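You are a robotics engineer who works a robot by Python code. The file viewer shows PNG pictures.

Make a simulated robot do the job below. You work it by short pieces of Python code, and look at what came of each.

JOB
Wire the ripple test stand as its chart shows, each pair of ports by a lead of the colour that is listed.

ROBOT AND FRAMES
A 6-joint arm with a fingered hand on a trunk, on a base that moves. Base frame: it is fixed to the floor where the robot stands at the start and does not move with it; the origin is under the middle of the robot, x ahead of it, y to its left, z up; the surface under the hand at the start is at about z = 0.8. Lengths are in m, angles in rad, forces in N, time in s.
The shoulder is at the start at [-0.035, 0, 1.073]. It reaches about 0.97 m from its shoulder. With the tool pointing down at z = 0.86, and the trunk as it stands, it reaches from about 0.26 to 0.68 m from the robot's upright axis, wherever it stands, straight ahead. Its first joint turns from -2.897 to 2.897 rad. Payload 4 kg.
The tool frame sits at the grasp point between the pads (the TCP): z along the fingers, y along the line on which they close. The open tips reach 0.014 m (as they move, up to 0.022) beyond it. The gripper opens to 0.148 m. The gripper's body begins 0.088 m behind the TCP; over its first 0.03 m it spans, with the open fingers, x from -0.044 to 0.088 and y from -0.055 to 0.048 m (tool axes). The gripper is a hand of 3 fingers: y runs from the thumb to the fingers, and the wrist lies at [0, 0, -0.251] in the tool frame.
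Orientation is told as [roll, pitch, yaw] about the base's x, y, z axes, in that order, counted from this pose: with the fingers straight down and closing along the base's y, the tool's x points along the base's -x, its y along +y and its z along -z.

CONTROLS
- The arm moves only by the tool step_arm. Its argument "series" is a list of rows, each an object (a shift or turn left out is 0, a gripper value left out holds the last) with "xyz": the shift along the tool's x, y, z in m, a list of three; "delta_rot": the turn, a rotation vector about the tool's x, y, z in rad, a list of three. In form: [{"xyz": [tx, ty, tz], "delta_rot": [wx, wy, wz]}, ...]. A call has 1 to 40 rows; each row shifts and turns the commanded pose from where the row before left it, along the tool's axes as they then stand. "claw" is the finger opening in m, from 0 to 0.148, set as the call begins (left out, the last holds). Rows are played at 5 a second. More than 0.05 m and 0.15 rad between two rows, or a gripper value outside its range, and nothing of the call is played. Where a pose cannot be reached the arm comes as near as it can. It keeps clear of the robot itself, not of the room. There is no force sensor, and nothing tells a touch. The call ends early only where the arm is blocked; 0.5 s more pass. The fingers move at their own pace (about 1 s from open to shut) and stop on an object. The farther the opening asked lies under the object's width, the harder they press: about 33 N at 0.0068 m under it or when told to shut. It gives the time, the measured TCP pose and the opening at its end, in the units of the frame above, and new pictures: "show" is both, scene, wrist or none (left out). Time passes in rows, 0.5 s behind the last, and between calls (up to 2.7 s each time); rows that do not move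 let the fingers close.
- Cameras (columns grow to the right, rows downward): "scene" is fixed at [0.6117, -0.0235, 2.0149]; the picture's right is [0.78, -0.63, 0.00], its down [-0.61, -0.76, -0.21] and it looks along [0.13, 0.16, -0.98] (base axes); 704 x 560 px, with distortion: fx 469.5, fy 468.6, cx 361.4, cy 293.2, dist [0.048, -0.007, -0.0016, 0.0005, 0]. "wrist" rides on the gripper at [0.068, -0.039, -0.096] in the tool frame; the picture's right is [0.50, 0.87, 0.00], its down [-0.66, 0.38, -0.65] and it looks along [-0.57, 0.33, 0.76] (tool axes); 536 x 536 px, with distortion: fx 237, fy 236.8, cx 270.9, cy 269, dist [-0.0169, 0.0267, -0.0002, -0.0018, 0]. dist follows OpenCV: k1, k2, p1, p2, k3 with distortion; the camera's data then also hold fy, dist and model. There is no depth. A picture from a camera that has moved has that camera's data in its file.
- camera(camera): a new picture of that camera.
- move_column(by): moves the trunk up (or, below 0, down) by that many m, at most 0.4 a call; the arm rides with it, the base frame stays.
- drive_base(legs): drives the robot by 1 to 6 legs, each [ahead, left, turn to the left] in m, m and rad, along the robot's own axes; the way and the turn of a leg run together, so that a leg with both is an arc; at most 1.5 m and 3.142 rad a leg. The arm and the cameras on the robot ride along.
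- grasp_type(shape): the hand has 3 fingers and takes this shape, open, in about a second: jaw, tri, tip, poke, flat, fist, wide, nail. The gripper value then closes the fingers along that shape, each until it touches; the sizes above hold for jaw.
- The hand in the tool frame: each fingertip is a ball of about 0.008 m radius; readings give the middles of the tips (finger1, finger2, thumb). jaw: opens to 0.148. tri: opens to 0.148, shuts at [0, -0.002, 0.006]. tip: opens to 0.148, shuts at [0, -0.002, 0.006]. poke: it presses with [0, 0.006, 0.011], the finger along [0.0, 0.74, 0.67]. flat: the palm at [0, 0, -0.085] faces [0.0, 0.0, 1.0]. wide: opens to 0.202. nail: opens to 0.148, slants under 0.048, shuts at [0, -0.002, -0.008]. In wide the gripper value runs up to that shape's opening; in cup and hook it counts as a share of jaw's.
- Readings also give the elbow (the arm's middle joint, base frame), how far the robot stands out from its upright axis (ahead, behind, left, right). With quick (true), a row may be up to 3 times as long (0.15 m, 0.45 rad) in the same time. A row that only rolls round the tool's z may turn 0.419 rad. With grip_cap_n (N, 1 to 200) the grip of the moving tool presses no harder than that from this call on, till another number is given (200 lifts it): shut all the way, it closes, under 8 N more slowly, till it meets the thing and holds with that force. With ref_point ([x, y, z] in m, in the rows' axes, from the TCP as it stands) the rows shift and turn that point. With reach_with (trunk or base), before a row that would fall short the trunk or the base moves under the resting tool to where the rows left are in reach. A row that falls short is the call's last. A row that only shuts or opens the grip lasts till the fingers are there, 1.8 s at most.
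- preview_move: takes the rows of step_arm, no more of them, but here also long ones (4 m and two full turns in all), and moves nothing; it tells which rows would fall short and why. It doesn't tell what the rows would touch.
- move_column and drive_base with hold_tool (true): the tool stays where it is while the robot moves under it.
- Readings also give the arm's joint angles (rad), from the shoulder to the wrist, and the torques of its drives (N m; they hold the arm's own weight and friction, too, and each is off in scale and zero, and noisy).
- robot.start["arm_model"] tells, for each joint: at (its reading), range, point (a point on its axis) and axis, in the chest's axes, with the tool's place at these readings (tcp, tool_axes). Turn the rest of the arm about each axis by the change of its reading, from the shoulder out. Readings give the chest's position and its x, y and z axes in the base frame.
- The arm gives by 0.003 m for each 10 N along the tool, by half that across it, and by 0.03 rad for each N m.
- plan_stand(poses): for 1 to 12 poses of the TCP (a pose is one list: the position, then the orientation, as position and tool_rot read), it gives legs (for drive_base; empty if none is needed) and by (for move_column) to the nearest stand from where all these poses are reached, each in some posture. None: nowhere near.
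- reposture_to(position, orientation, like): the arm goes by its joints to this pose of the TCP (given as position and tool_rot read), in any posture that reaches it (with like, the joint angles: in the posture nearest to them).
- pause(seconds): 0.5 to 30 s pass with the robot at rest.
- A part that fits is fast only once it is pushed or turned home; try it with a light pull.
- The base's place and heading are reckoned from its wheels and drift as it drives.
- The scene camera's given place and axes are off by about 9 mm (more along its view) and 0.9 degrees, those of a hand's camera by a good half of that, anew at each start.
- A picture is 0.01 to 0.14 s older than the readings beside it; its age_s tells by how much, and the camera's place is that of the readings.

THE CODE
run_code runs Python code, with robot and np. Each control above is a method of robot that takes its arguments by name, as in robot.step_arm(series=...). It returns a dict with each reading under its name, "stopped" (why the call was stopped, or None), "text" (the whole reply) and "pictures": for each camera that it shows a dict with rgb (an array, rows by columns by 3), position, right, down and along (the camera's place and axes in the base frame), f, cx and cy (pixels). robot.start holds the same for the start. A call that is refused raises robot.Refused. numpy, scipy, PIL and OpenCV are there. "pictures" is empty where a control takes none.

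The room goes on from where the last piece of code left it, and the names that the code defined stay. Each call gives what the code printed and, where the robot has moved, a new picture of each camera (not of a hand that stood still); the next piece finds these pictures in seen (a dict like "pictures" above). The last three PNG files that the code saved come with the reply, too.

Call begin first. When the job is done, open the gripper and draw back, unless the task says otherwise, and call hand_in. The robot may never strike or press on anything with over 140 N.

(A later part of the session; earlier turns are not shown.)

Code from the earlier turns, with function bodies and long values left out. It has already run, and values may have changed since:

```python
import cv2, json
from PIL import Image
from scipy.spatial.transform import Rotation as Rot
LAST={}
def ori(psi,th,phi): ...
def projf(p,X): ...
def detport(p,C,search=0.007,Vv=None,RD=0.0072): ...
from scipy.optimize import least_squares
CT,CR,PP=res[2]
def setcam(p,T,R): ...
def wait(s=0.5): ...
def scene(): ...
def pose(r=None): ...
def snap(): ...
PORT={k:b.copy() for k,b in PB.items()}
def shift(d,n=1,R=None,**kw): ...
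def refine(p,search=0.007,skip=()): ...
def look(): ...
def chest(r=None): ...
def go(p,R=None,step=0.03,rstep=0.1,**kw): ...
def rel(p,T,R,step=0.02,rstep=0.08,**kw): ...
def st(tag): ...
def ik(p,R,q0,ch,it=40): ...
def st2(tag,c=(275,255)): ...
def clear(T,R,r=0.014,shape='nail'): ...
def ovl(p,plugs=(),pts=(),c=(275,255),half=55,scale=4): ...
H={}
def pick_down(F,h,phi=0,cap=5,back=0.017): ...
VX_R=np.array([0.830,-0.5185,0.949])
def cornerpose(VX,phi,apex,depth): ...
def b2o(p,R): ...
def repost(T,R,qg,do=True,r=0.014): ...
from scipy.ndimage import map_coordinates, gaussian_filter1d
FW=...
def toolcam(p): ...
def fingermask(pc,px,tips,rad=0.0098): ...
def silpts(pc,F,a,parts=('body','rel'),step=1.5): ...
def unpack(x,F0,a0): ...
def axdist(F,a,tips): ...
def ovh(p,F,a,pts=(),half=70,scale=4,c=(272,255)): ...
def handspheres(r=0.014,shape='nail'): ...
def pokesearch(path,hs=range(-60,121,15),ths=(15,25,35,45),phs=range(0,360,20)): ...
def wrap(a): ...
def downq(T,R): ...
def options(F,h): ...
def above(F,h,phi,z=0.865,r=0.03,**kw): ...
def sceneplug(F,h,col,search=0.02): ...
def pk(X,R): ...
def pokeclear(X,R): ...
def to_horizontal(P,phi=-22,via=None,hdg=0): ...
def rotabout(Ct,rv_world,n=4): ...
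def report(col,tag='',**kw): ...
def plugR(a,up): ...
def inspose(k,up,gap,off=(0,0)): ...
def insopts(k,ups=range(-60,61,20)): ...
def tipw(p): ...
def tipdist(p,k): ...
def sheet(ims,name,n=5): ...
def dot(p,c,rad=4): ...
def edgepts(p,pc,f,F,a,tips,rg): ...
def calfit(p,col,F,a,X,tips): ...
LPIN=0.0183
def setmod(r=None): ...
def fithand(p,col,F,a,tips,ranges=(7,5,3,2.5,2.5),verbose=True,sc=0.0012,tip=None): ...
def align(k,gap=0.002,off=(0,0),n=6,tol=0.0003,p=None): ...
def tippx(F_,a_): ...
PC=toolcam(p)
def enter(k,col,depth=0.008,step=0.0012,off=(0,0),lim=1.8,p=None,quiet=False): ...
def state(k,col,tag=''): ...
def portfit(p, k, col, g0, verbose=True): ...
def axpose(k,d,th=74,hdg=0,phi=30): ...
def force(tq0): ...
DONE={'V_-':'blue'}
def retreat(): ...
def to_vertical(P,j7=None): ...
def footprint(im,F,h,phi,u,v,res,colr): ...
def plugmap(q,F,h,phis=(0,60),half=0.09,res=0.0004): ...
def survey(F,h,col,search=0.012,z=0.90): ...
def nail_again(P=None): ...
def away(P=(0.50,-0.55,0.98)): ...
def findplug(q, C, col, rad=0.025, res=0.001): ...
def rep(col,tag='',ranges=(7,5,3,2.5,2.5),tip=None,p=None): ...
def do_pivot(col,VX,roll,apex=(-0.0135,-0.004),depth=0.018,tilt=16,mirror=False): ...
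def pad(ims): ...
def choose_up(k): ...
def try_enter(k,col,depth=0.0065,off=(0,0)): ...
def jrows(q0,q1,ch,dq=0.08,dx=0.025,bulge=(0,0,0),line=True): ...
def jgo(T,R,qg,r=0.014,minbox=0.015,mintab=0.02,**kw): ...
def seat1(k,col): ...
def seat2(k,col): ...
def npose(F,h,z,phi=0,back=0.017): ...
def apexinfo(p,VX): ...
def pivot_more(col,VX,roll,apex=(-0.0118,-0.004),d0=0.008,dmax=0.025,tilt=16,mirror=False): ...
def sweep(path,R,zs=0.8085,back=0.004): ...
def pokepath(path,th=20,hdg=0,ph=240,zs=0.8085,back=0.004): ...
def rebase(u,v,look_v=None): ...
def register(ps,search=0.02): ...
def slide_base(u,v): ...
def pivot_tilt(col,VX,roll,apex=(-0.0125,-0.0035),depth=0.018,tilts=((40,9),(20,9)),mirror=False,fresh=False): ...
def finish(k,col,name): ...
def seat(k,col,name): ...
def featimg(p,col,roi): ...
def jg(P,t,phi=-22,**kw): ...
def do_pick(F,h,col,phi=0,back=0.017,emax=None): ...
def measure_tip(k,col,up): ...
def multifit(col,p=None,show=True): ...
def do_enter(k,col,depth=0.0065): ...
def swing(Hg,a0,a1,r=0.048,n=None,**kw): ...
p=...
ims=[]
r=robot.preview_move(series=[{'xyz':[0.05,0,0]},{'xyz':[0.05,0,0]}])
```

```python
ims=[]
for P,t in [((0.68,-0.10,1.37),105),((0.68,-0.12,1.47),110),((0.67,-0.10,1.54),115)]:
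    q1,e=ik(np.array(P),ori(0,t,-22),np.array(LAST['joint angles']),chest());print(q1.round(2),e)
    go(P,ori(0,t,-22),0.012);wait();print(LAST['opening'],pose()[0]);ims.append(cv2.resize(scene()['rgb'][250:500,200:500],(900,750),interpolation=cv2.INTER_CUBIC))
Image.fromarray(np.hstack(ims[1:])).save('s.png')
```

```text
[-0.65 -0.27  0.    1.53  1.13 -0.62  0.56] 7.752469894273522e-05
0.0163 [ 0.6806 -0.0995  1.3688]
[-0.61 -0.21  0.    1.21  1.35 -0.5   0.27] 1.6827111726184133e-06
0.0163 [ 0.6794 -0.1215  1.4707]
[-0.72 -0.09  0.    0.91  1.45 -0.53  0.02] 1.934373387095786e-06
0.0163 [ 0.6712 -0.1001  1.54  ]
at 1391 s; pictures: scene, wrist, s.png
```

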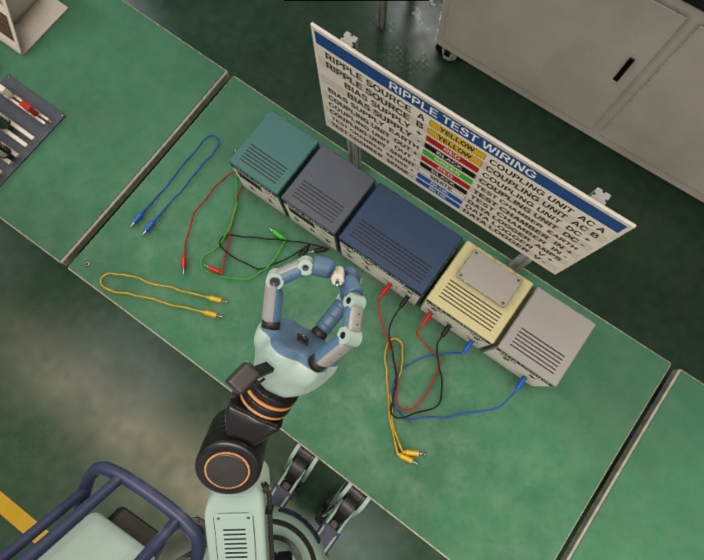

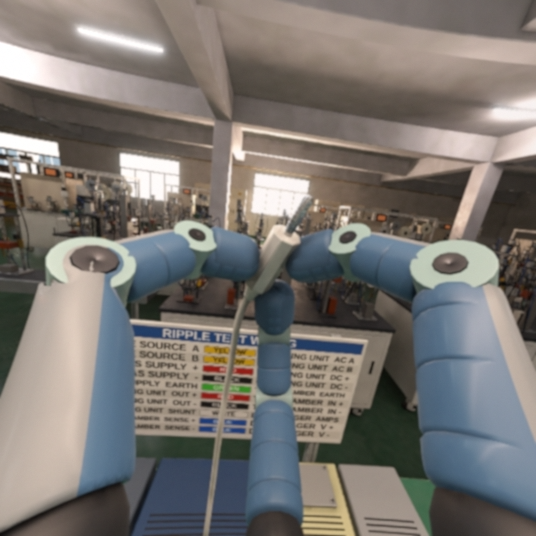

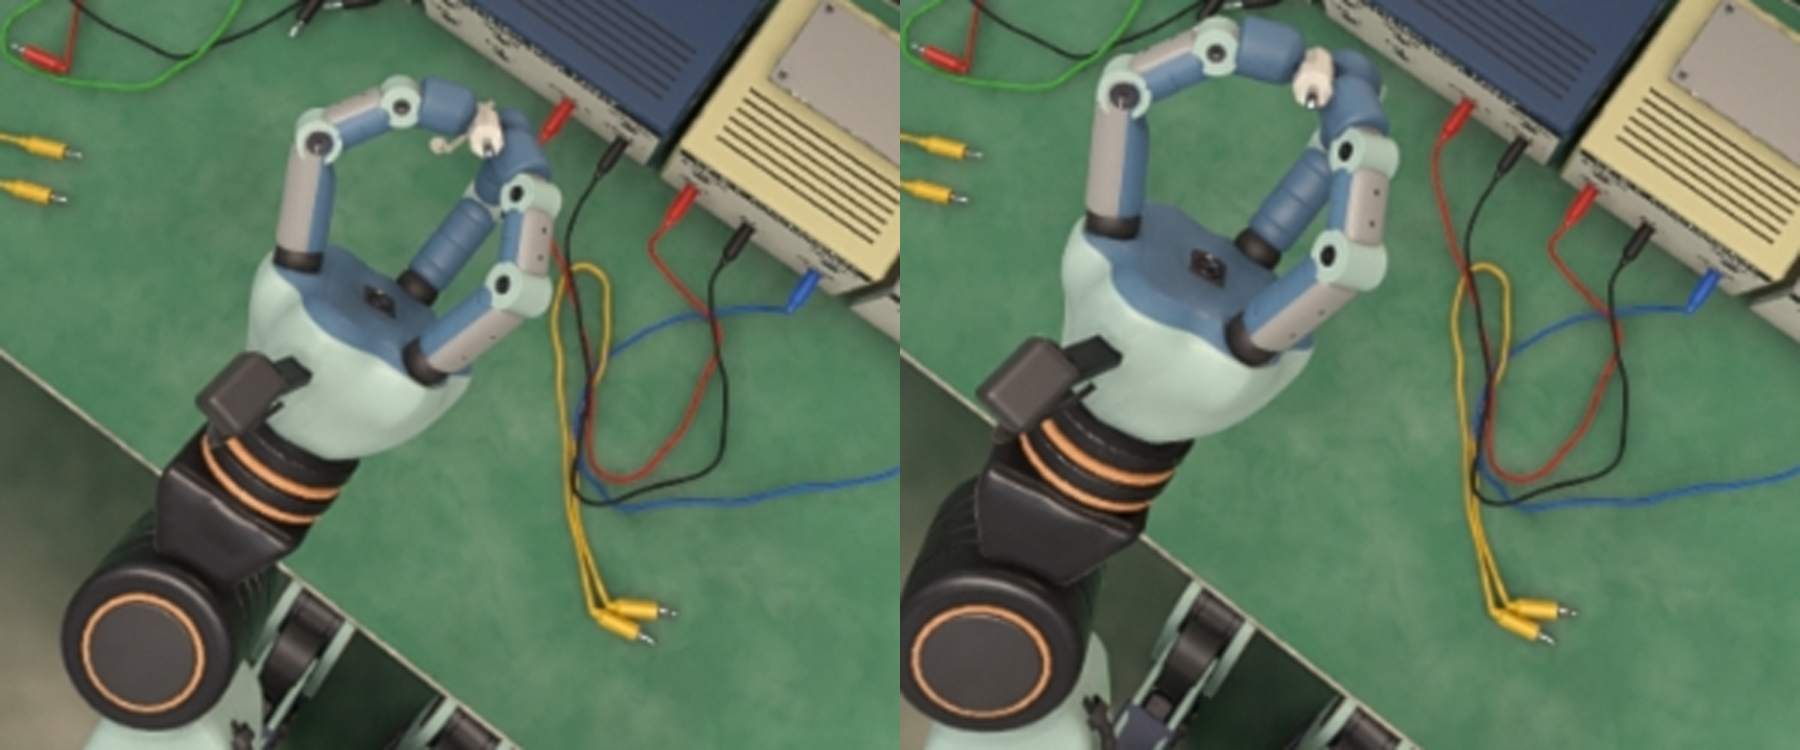

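```python
for P,t in [((0.66,-0.09,1.45),112),((0.665,-0.13,1.37),108),((0.68,-0.21,1.26),100),((0.70,-0.32,1.12),92),((0.73,-0.45,0.97),90)]:
    jg(P,t)
print(LAST['opening'],pose()[0])
o=do_pivot('white',VX_R,-22)
go([0.72,-0.45,0.97],pose()[1],0.02);jg((0.66,-0.50,0.93),50,-22);wait()
H['Ft']=np.array([.0185,-.0055,.004]);H['at']=np.array([.6,-.1,.8])
p=multifit('white');o.append(ovh(p,H['Ft'],H['at'],half=66,scale=3,c=(275,248)));sheet(o,'piv.png',3);print(clear(*inspose('AMPS',20,0.0),0.013))
```

```text
0.0158 [ 0.7299 -0.4513  0.9696]
apex [-12.5  -4.6 -17.7]
piv1 F [17.8 -6.   2.3] beta 50 az -10 cross [ 5.1 -3.6] ahead 16.8 mad 0.29 0.97 open 0.0141 ports 1
piv2 F [17.4 -7.2  3.2] beta 45 az -14 cross [ 6.1 -4.3] ahead 16.5 mad 0.31 0.73 open 0.0132 ports 1
free F [19.4 -8.8 -0.1] beta 47 az -16 cross [10.6 -6.2] ahead 12.5 mad 0.43 0.7 open 0.0127 ports 1
Traceback (most recent call last):
  File "code131", line 5, in <module>
    go([0.72,-0.45,0.97],pose()[1],0.02);jg((0.66,-0.50,0.93),50,-22);wait()
                                         ~~^^^^^^^^^^^^^^^^^^^^^^^^^^
  File "code104", line 2, in jg
    def jg(P,t,phi=-22,**kw): return jgo(P,ori(0,t,phi),np.array(LAST['joint angles']),**kw)
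                                     ~~~^^^^^^^^^^^^^^^^^^^^^^^^^^^^^^^^^^^^^^^^^^^^^^^^^^^^
  File "code74", line 20, in jgo
    assert e<1e-3 and (np.minimum(q1-RG[:,0],RG[:,1]-q1)[JI]>0.03).all(),(q1,e)
           ^^^^^^^^^^^^^^^^^^^^^^^^^^^^^^^^^^^^^^^^^^^^^^^^^^^^^^^^^^^^^
AssertionError: (array([ 0.7136, -0.0074,  0.    ,  1.8632, -1.9398, -0.6884,  3.6225]), np.float64(1.1975279674792308e-07))
at 1418 s; pictures: scene, wrist
```

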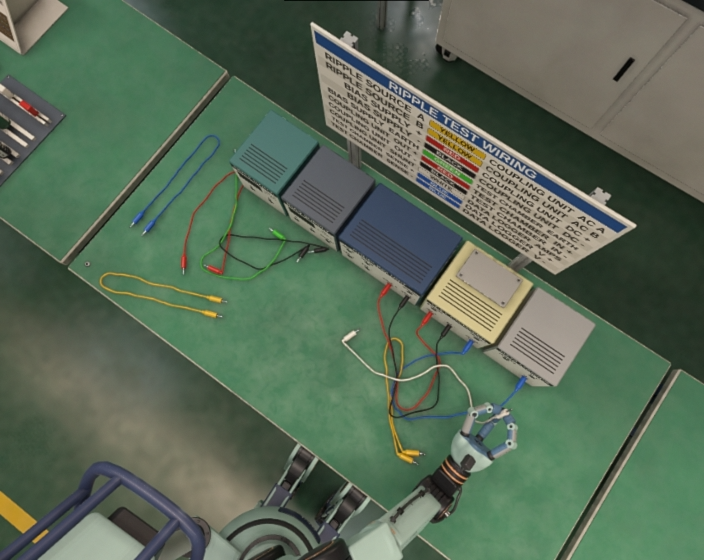

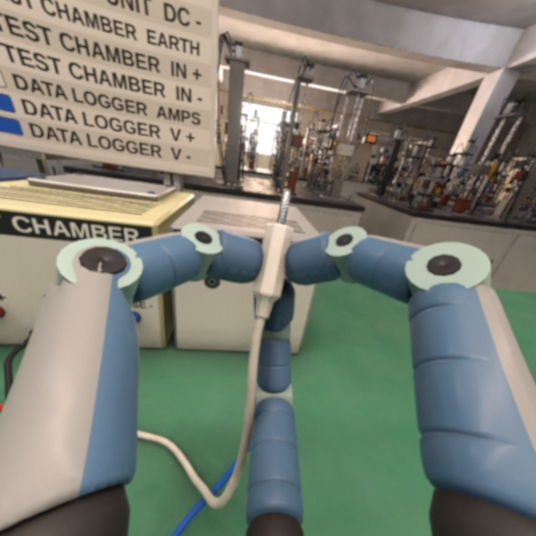

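```python
q0=np.array(LAST['joint angles']);q1,e=ik(np.array([0.65,-0.47,0.93]),ori(0,52,50),q0,chest());print(q1.round(2),e)
jg((0.65,-0.47,0.93),52,50);wait()
H['Ft']=np.array([.0185,-.0065,.004]);H['at']=np.array([.6,-.15,.75])
p=multifit('white');o=o[:2]+[ovh(p,H['Ft'],H['at'],half=66,scale=3,c=(275,248))];sheet(o,'piv.png',3);print(clear(*inspose('AMPS',20,0.0),0.013))
```

```text
[ 0.67 -0.08  0.    1.97 -1.84 -0.64  2.29] 8.409837192611767e-08
0.34 [17.4 -7.1  2.7] 41 -12 0.13 0.96 [12.6 15.2 12. ]
0.34 [17.4 -7.1  2.7] 41 -12 0.13 0.96 [12.6 15.2 12. ]
0.34 [17.4 -7.1  2.7] 41 -12 0.13 0.96 [12.6 15.2 12. ]
0.34 [17.4 -7.1  2.7] 41 -12 0.13 0.96 [12.6 15.2 12. ]
0.34 [17.4 -7.1  2.7] 41 -12 0.13 0.96 [12.6 15.2 12. ]
0.34 [17.4 -7.1  2.7] 41 -12 0.13 0.96 [12.6 15.2 12. ]
multi F [17.4 -7.1  2.7] beta 41 az -12 cross [ 8.  -5.1] ahead 14.7 mad 0.13 0.96 open 0.0118 ports 2
(np.float64(0.0151), 2, np.float64(0.0668), 14)
at 1423 s; pictures: scene, wrist, piv.png
```

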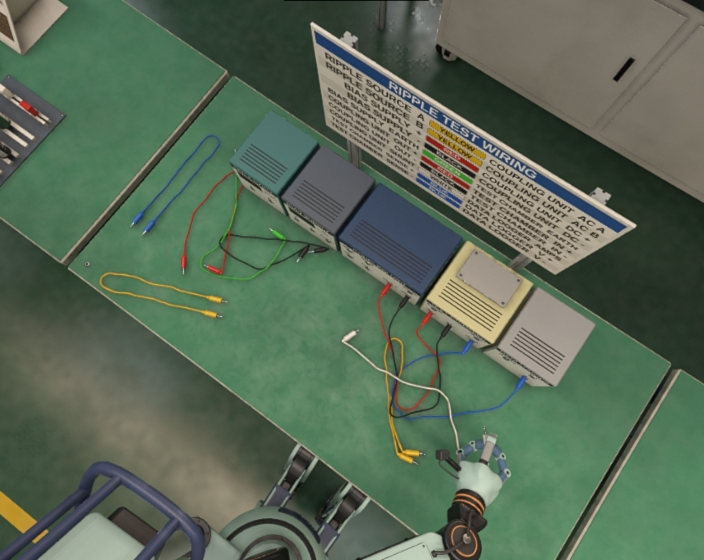

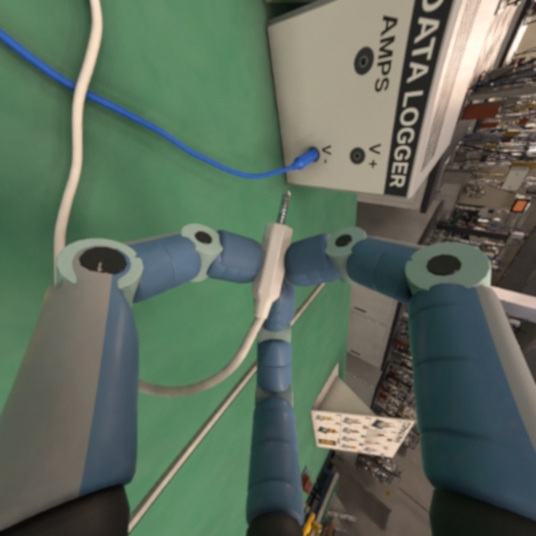

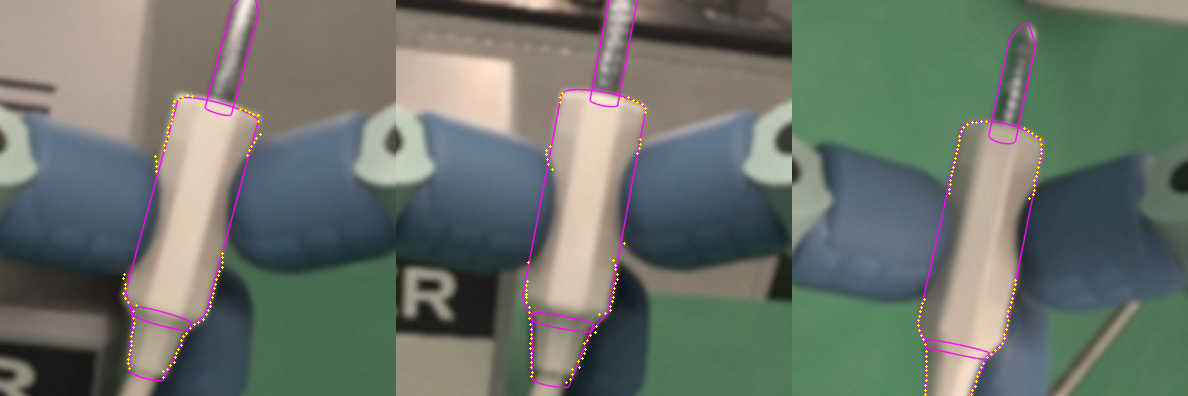

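```python
Fw,aw=H['Ft'].copy(),H['at'].copy();k='AMPS'
up,q=choose_up(k);H['up']=up
T,R=inspose(k,up,0.035);jgo(T+[0,0,0.015],R,q,mintab=0.008);p=look();rel(p,*inspose(k,up,0.012),0.01);p=look();ims=[]
for w in[(2.0,-2.0,0),(2.0,-1.4,0),(1.5,-0.5,0.0)]:
    FW['white']=w;H['Ft'],H['at']=Fw.copy(),aw.copy();p=rep('white',str(w),p=p,ranges=(3,2.5));ims.append(ovh(p,H['Ft'],H['at'],half=70,scale=4,c=(275,252)))
sheet(ims,'h.png',3)
```

```text
up 25 [ 1.29 -0.38 -0.17] tab 0.0645
(2.0, -2.0, 0) F [17.5 -7.1  1.8] beta 33 az -12 cross [11.  -5.7] ahead 12.3 mad 0.43 0.78 open 0.0101 ports 1
(2.0, -1.4, 0) F [17.4 -6.8  3.1] beta 43 az -16 cross [ 7.1 -4. ] ahead 15.8 mad 0.16 0.68 open 0.0101 ports 1
(1.5, -0.5, 0.0) F [17.2 -6.6  3.5] beta 43 az -15 cross [ 6.6 -3.7] ahead 16.3 mad 0.16 0.61 open 0.0101 ports 1
at 1432 s; pictures: scene, wrist, h.png
```

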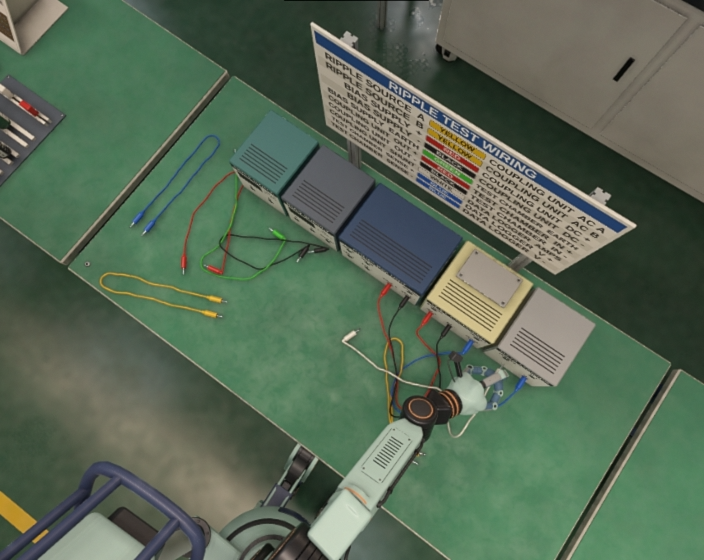

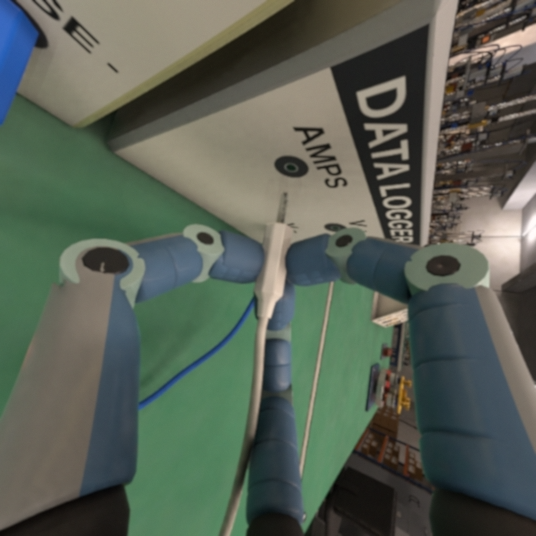

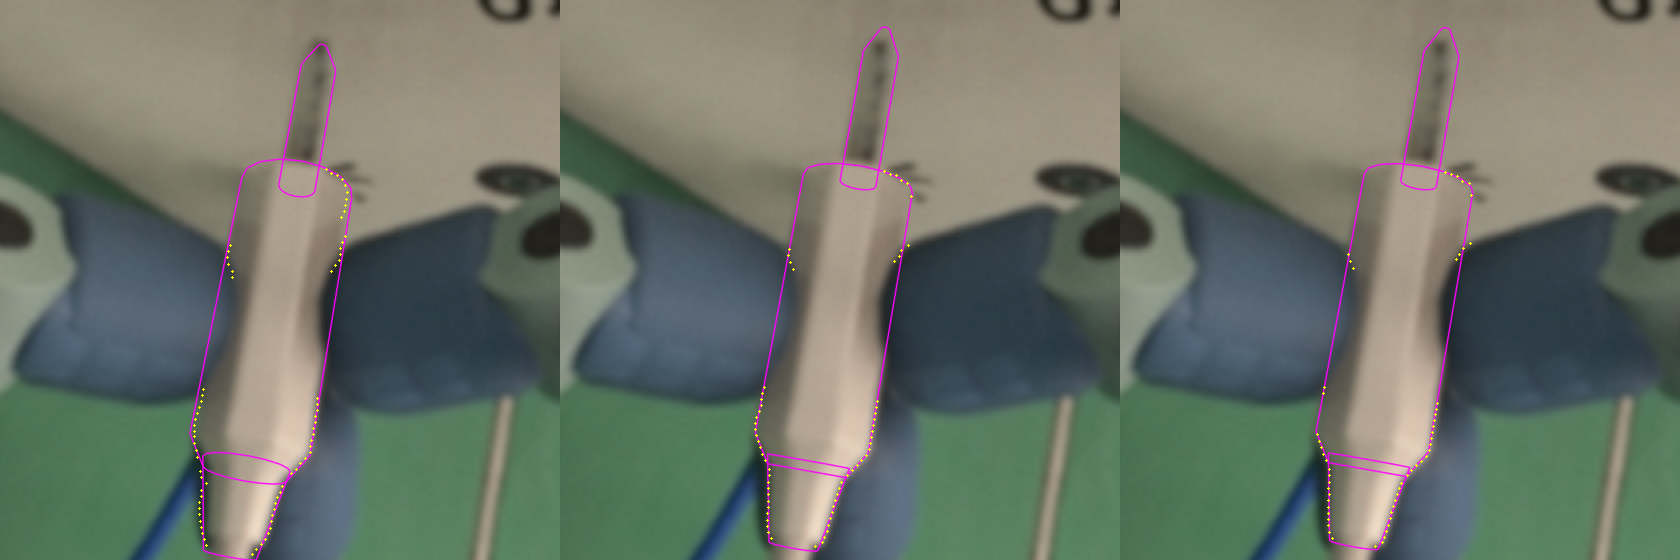

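```python
def clearp(T,R,r,shape='nail',skip=()):
    S=handspheres(r,shape);Y=T+S[:,:3]@R.T;best=(1,None,None)
    for k in DONE:
        if k in skip: continue
        C=np.tile(PORT[k],(len(Y),1));C[:,0]=np.clip(Y[:,0],0.79,0.83);d=np.linalg.norm(Y-C,axis=1)-S[:,3]-0.0065
        if d.min()<best[0]: best=(round(float(d.min()),4),k,int(d.argmin()))
    return best
FW['white']=(2.0,-1.4,0);H['Ft'],H['at']=Fw.copy(),aw.copy();p=rep('white',p=p,ranges=(3,2.5))
print(clearp(*inspose(k,up,-0.012),0.013),clearp(*axpose(k,0.02,76),0.022))
ims=[measure_tip(k,'white',up)];ims+=try_enter(k,'white');sheet(ims,'ina.png',6);print(H['depth'])
```

```text
 F [17.4 -6.8  3.1] beta 43 az -16 cross [ 7.1 -4. ] ahead 15.8 mad 0.16 0.68 open 0.0101 ports 1
(0.0275, 'SEN-', 16) (0.0245, 'V_-', 9)
glint-model [5.3 0.8] strength 10.6 False
tip F [13.  -4.4  6.7] beta 31 az -11 cross [ 4.  -2.6] ahead 17.8 mad 0.2 0.69 open 0.0101 ports 1
aligned 4 [-1.5 -0.1 -0. ] ang [-6.9 -6.3] ports ['AMPS']
resisted at [-0.8 -0.   1.5] steps 2
-0.0007923291431398694
at 1436 s; pictures: scene, wrist, ina.png
```

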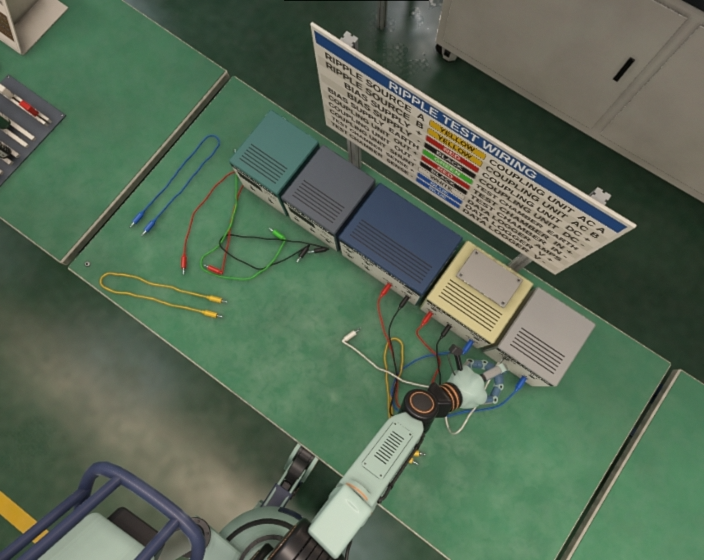

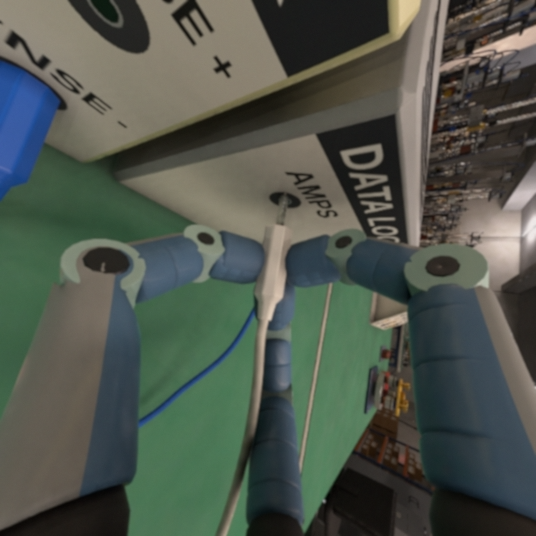

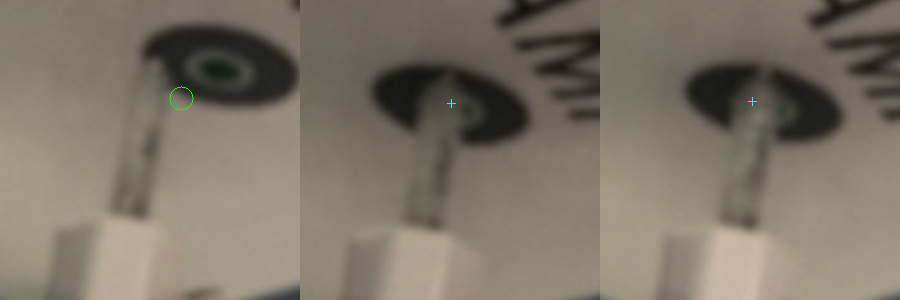

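```python
shift([-0.006,0,0],2)
_edge=edgepts
REAR={'on':False}
def edgepts(p,pc,f,F,a,tips,rg):
    E,n=_edge(p,pc,f,F,a,tips,rg)
    if REAR['on']:
        y0=projf(pc,F-0.012*a)[0][1];return E[E[:,1]>y0],int(n*0.6)
    return E,n
REAR['on']=True
H['Ft'],H['at']=np.array([.0174,-.0069,.003]),np.array([.66,-.16,.74]);H['at']/=np.linalg.norm(H['at'])
p=rep('white','rear',ranges=(3,2.5));c=projf(PC,H['Ft']+LPIN*H['at'])[0];print(c,dot(p,c,3))
sheet([ovh(p,H['Ft'],H['at'],half=75,scale=6,c=(277,250)),ovl(p,half=75,scale=6,c=(277,250))],'o.png',2)
```

```text
rear F [19.1 -7.8  0.9] beta 47 az -17 cross [ 9.2 -4.8] ahead 14.0 mad 0.17 0.94 open 0.009 ports 1
[286.855 185.237] (array([292.7438, 181.1762]), np.float32(8.689354))
at 1437 s; pictures: scene, wrist, o.png
```

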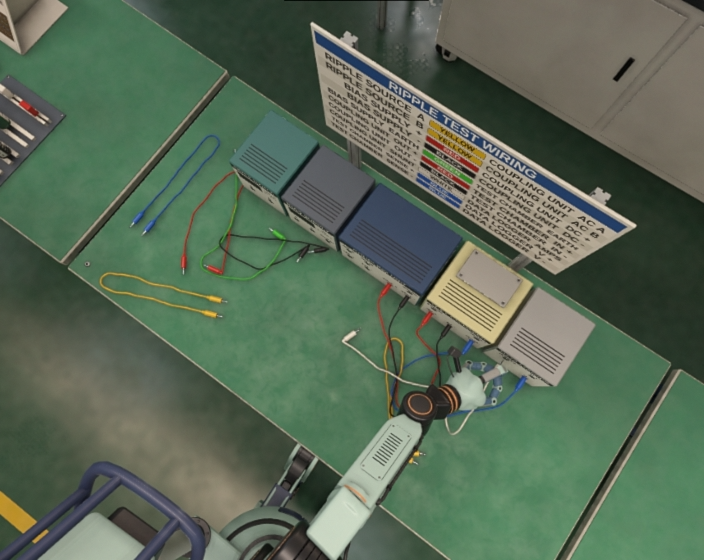

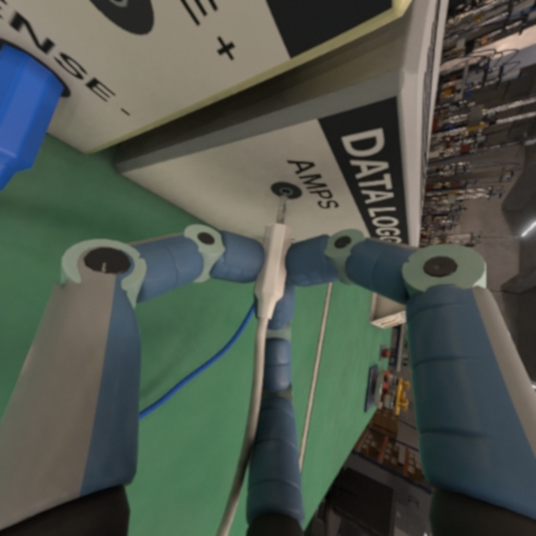

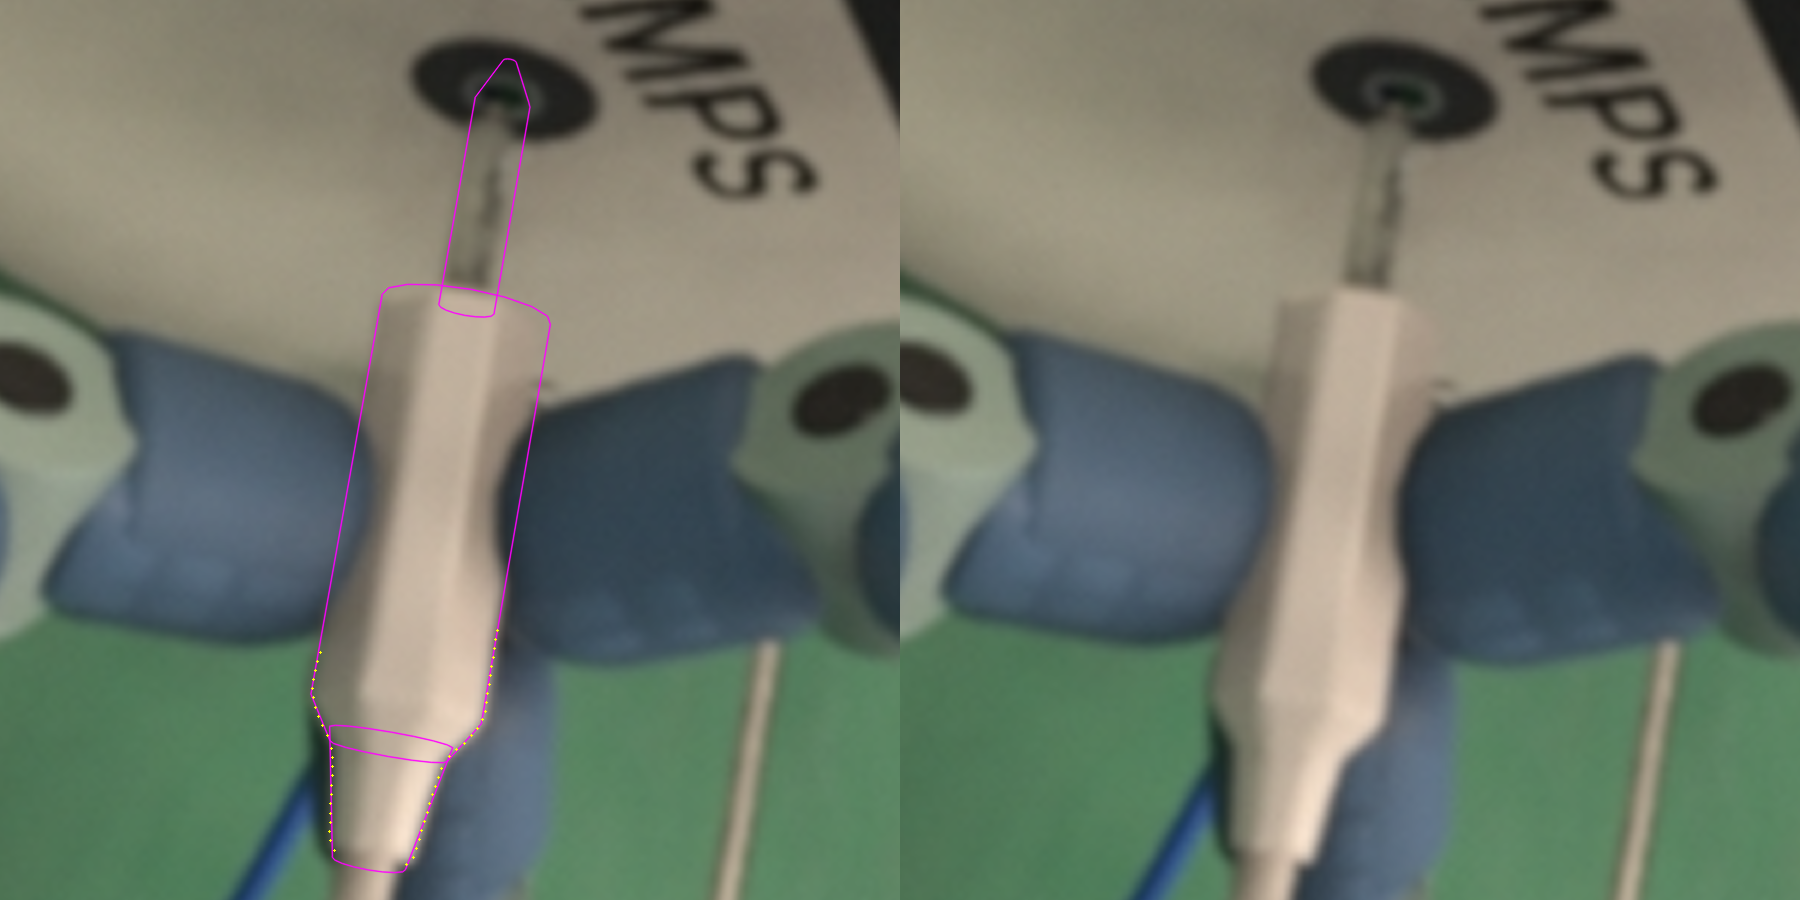

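```python
def slip(p0,p1):
    f=lambda p:cv2.resize(p['rgb'].astype(np.float32)@np.array([2,-1.4,0],np.float32),None,fx=4,fy=4,interpolation=cv2.INTER_CUBIC)
    A,B=f(p0),f(p1);t=A[4*278:4*324,4*250:4*290];w=B[4*270:4*334,4*244:4*296];s=cv2.matchTemplate(w,t,cv2.TM_CCOEFF_NORMED);j,i=np.unravel_index(s.argmax(),s.shape);return np.array([i/4-6,j/4-8])
def enter_w(k,depth=0.0065,step=0.0012,off=(0,0),lim=1.8):
    p=align(k,off=off,n=5);p0=p;F0,a0=H['Ft'].copy(),H['at'].copy();ims=[];ok=True;log=[]
    for i in range(20):
        e=p['T']+p['R']@(F0+LPIN*a0)-PORT[k]-[0,off[0],off[1]]
        if e[0]>=depth-0.0004: break
        s=min(step if e[0]<0.003 else 1.6*step,depth-e[0]+0.0003);shift([s,-0.7*e[1],-0.7*e[2]],1,R=p['R'])
        p=look();d=slip(p0,p);log.append(d.tolist());ims.append(ovl(p,[],[PORT[k]],half=30,scale=5,c=projf(p,PORT[k])[0]+[0,10]))
        if d[1]>lim: ok=False;break
    H['last']=(F0-a0*max(d[1],0)*0.0004,a0);e=p['T']+p['R']@(F0+LPIN*a0)-PORT[k];H['depth']=e[0];print('ok' if ok else 'resisted',(e*1e3).round(1),log)
    idx=sorted(set([0,min(1,len(ims)-1),min(2,len(ims)-1),len(ims)-1]));return [ims[i] for i in idx]
H['Ft'],H['at']=np.array([.0174,-.0069,.003]),np.array([.66,-.16,.74]);H['at']/=np.linalg.norm(H['at'])
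p=rep('white','tip',ranges=(3,2.5),tip=np.array([284.5,191.6]),p=p);print(np.degrees(p['R']@H['at']))
ims=enter_w(k);sheet(ims,'ina.png',6)
```

```text
tip F [16.3 -6.6  3.9] beta 39 az -16 cross [ 6.6 -3.8] ahead 16.0 mad 0.19 0.96 open 0.009 ports 1
[57.2322  0.8876 -2.549 ]
aligned 4 [-1.8  1.7  0.9] ang [ 0.8 -2.5] ports []
resisted [ 0.9  0.2 -0.1] [[0.0, 0.0], [-0.5, 0.75], [-1.25, 1.75], [-1.0, 3.25]]
at 1442 s; pictures: scene, wrist, ina.png
```

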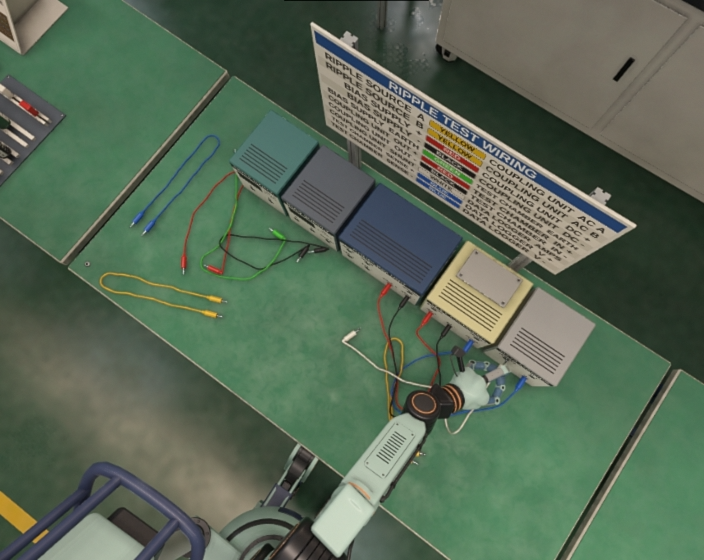

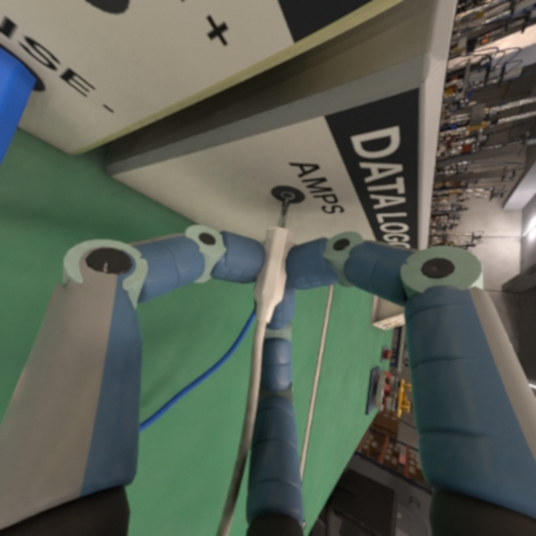

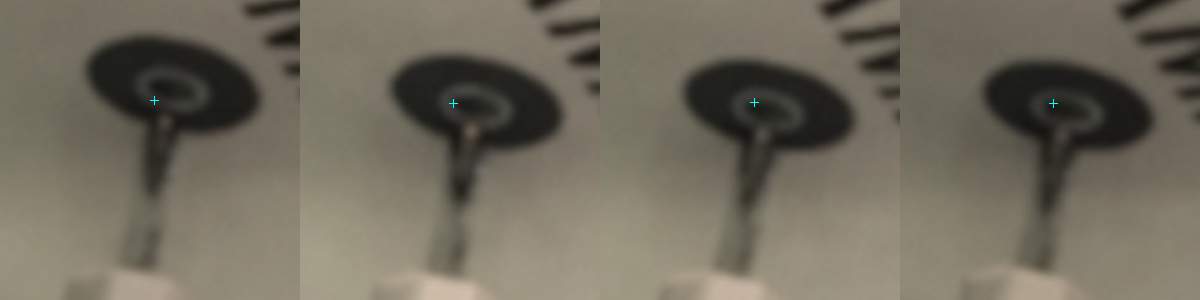

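```python
shift([-0.007,0,0],2);p=look();print(p['nport'],p.get('obs'),LAST['opening'])
sheet([ovl(p,[],[PORT[k]],half=75,scale=6,c=(277,250))],'o.png',1)
```

```text
1 {'AMPS': array([289.4277, 184.5856])} 0.0079
at 1443 s; pictures: scene, wrist, o.png
```

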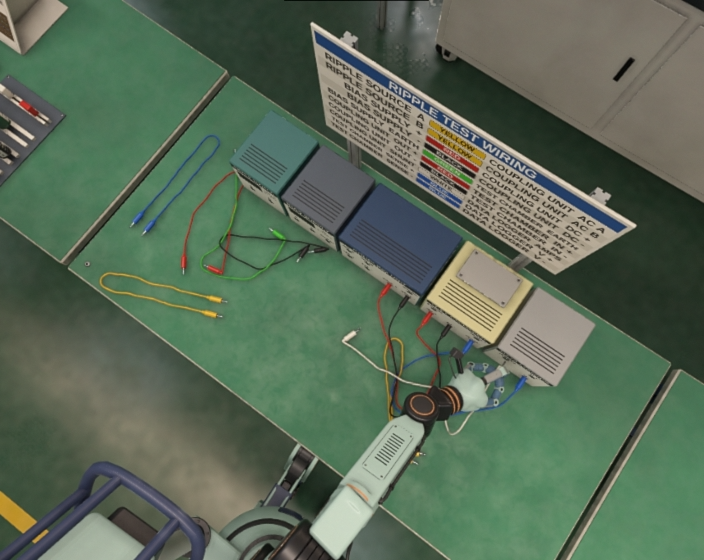

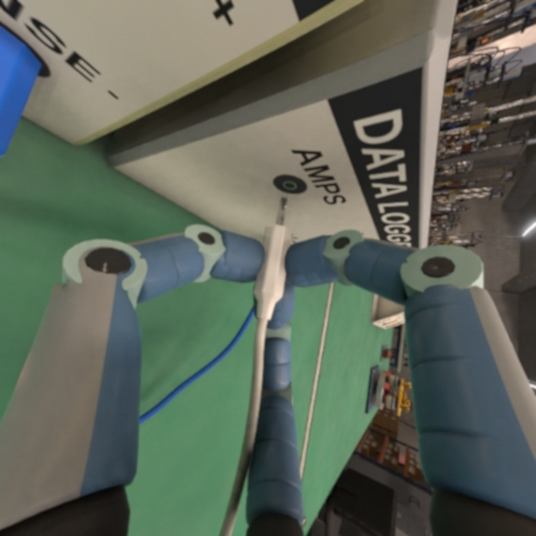

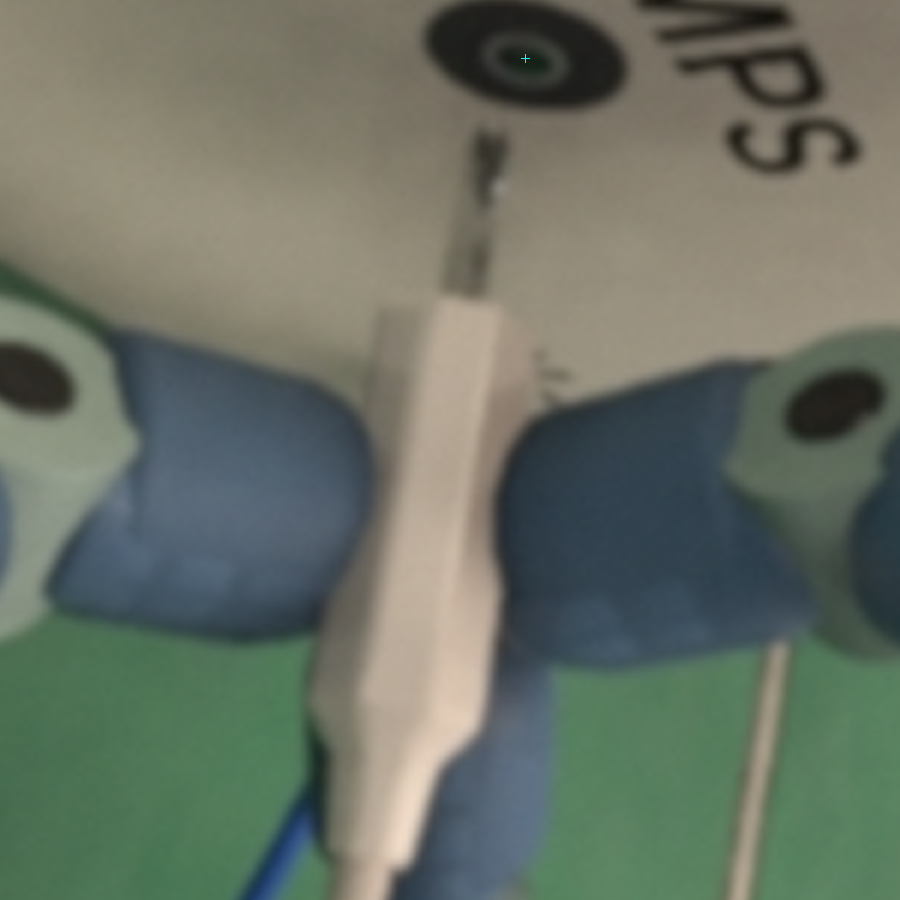

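```python
print(p['e'])
KEEP={'e':p['e'],'T':p['T'].copy(),'R':p['R'].copy()}
def look():
    p=refine(snap(),skip=DONE)
    if p['nport']: KEEP.update(e=p['e'],T=p['T'].copy(),R=p['R'].copy())
    elif np.linalg.norm(p['T']-KEEP['T'])<0.035 and Rot.from_matrix(p['R']@KEEP['R'].T).magnitude()<0.3:
        e=KEEP['e'];p=setcam(dict(p),p['T']+e[:3],Rot.from_rotvec(e[3:]).as_matrix()@p['R']);p['nport']=0
    return p
p=rep('white','tip',ranges=(3,2.5),tip=np.array([283.6,194.8]),p=p);print(np.degrees(p['R']@H['at']),tipdist(p,k))
ims=enter_w(k);sheet(ims,'ina.png',6)
```

```text
[ 0.      0.0005 -0.0012 -0.      0.0001  0.    ]
tip F [15.2 -6.3  4.2] beta 36 az -15 cross [ 6.2 -3.9] ahead 15.8 mad 0.21 0.96 open 0.0079 ports 1
[57.1088 -1.8773 -4.2266] [-0.0044 -0.001  -0.0026]
aligned 4 [-2.8 -0.1  0.3] ang [-1.9 -4.3] ports []
resisted [ 0.6 -1.2 -0.3] [[0.0, 0.0], [-0.5, 1.25], [0.75, 3.0]]
at 1448 s; pictures: scene, wrist, ina.png
```

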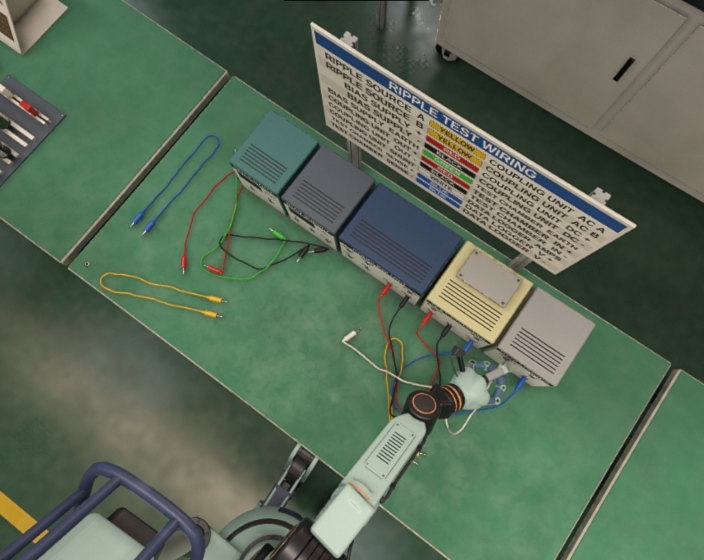

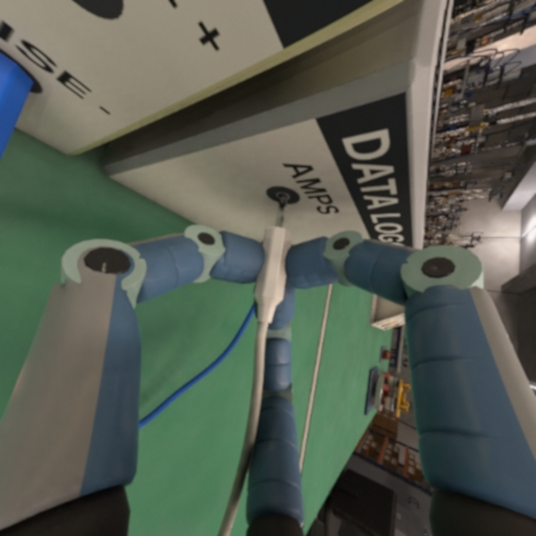

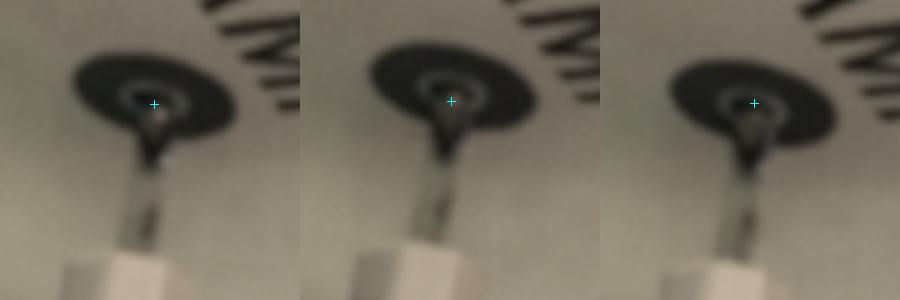

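```python
pc_=look();shift([-0.004,0,0],2);p=look();print(p['nport'],p.get('obs'),LAST['opening'])
sheet([ovl(p,[],[PORT[k]],half=75,scale=6,c=(277,250))],'o.png',1)
```

```text
0 None 0.0083
at 1448 s; pictures: scene, wrist, o.png
```

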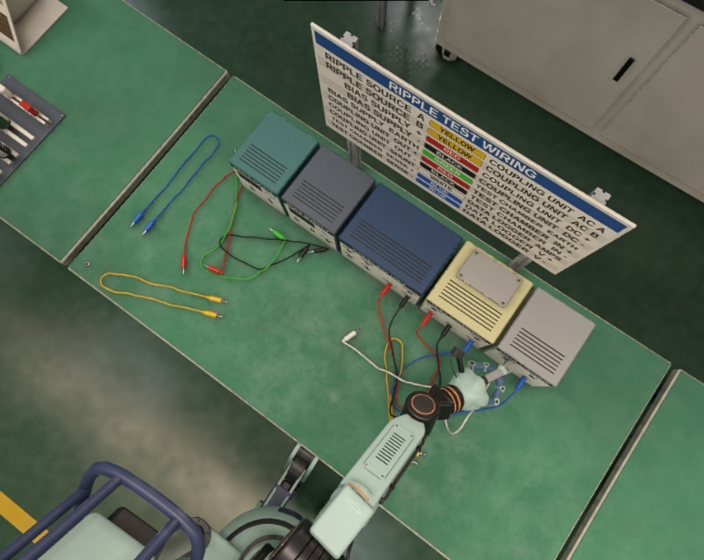

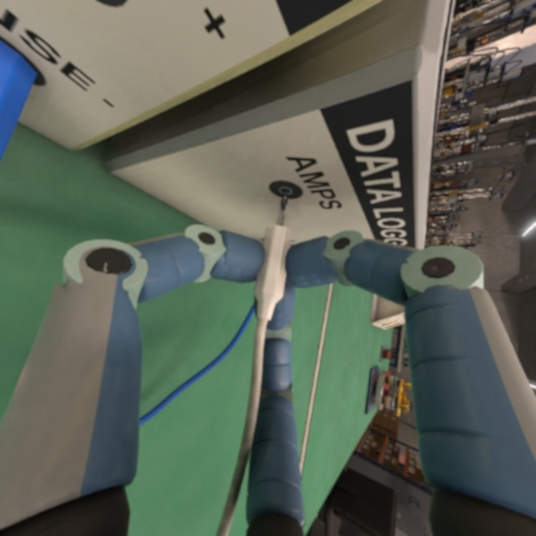

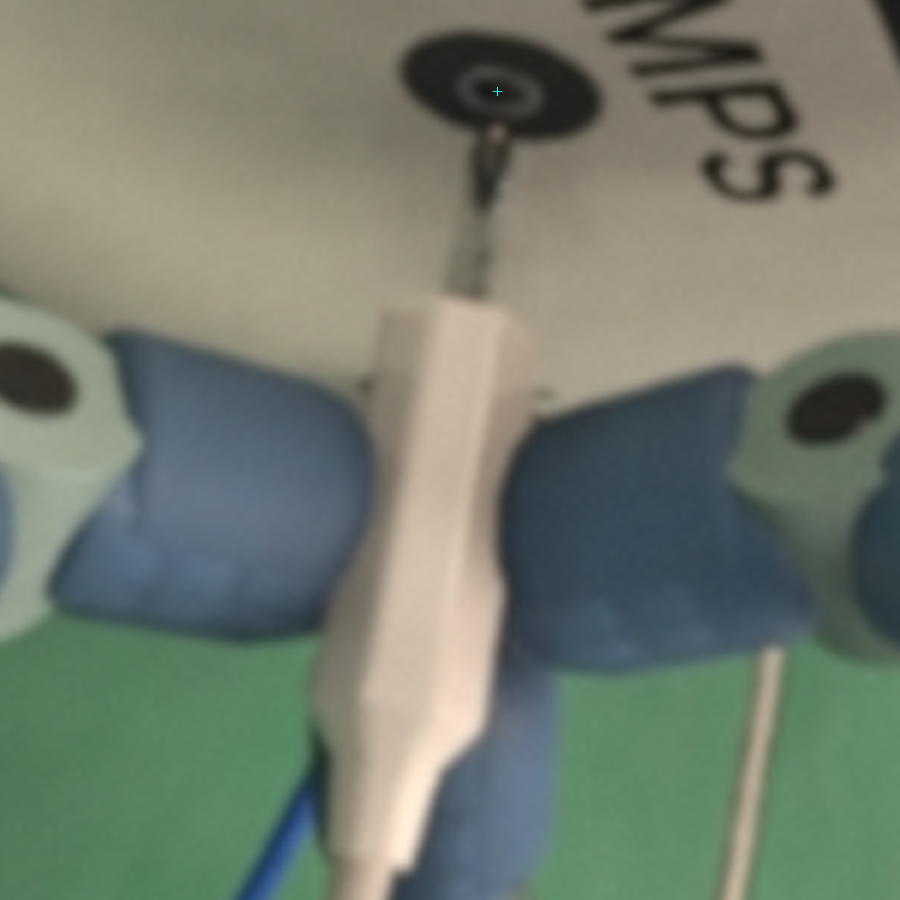

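```python
def detring(p,C):
    g=p['rgb'].astype(float).mean(2);C=C.copy();an=np.radians(np.arange(0,360,10));rs=np.arange(0.0045,0.0105,0.0001);dirs=np.c_[0*an,np.cos(an),np.sin(an)]
    uv=projf(p,C)[0]
    if (C-p['position'])@p['along']<0.03 or uv.min()<25 or uv.max()>510: return None
    for it in range(3):
        c=projf(p,C)[0];d=projf(p,C+dirs*0.007)-c;m=(d@np.array([-0.15,1]))/np.linalg.norm(d,axis=1)<0.55;pts=[]
        for e in dirs[m]:
            q=projf(p,C+rs[:,None]*e);pr=map_coordinates(g,[q[:,1],q[:,0]],order=1);lo,hi=pr[:25].min(),pr[-12:].max()
            if hi<60 or lo>0.6*hi: continue
            j0=pr[:25].argmin();j=j0+np.argmax(pr[j0:]>(lo+hi)/2)
            if j>0: pts.append(C+e*(rs[j]-0.0001*(pr[j]-(lo+hi)/2)/max(pr[j]-pr[j-1],1e-6)))
        if len(pts)<16: return None
        P=np.array(pts)[:,1:];s=least_squares(lambda x:np.r_[(np.linalg.norm(P-x[:2],axis=1)-x[2])/0.0002,(x[2]-0.0072)/0.0002],[C[1],C[2],0.0072],loss='cauchy',x_scale=0.001);C[1:]=s.x[:2]
    if np.median(np.abs(s.fun))>1.5: return None
    return projf(p,C)[0],s.x[2],C
TG={'k':'AMPS'}
def portobs(p,search=0.007,skip=()):
    o={k:d[0] for k,C in PORT.items() if k not in skip and (d:=detport(p,C,search))};k=TG['k']
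    if k and k not in o and k not in skip and np.linalg.norm(p['T']-PORT[k])<0.06 and (d:=detring(p,PORT[k])): o[k]=d[0]
    return o
p0=snap();print(detring(p0,PORT[k]),PORT[k],detring(pc_,PORT[k]))
p=look();print(p['nport'])
p=rep('white','tip',ranges=(3,2.5),tip=np.array([284.3,195.8]),p=p)
tipv=H['Ft']+LPIN*H['at'];r=(tipv-CT)/np.linalg.norm(tipv-CT);H['Ft']=H['Ft']+r*0.0024;print(tipdist(p,k))
ims=enter_w(k,lim=2.2);sheet(ims,'ina.png',6)
```

```text
(array([285.3314, 189.957 ]), np.float64(0.007829256372558982), array([ 0.83  , -0.4088,  0.8958])) [ 0.83   -0.4084  0.8942] (array([282.5529, 195.2719]), np.float64(0.007914994410670471), array([ 0.83  , -0.4089,  0.8938]))
1
tip F [14.9 -5.8  4.5] beta 36 az -14 cross [ 5.9 -3.5] ahead 16.0 mad 0.22 1.0 open 0.0083 ports 1
[-0.0006 -0.0038 -0.0024]
aligned 4 [-0.4 -0.5 -1. ] ang [-2.4 -4.3] ports ['AMPS']
resisted [ 6. -0.  0.] [[0.0, 0.0], [0.0, 0.0], [0.0, 0.0], [0.0, 0.25], [1.25, 1.25], [1.5, 1.75], [1.5, 2.5]]
at 1455 s; pictures: scene, wrist, ina.png
```

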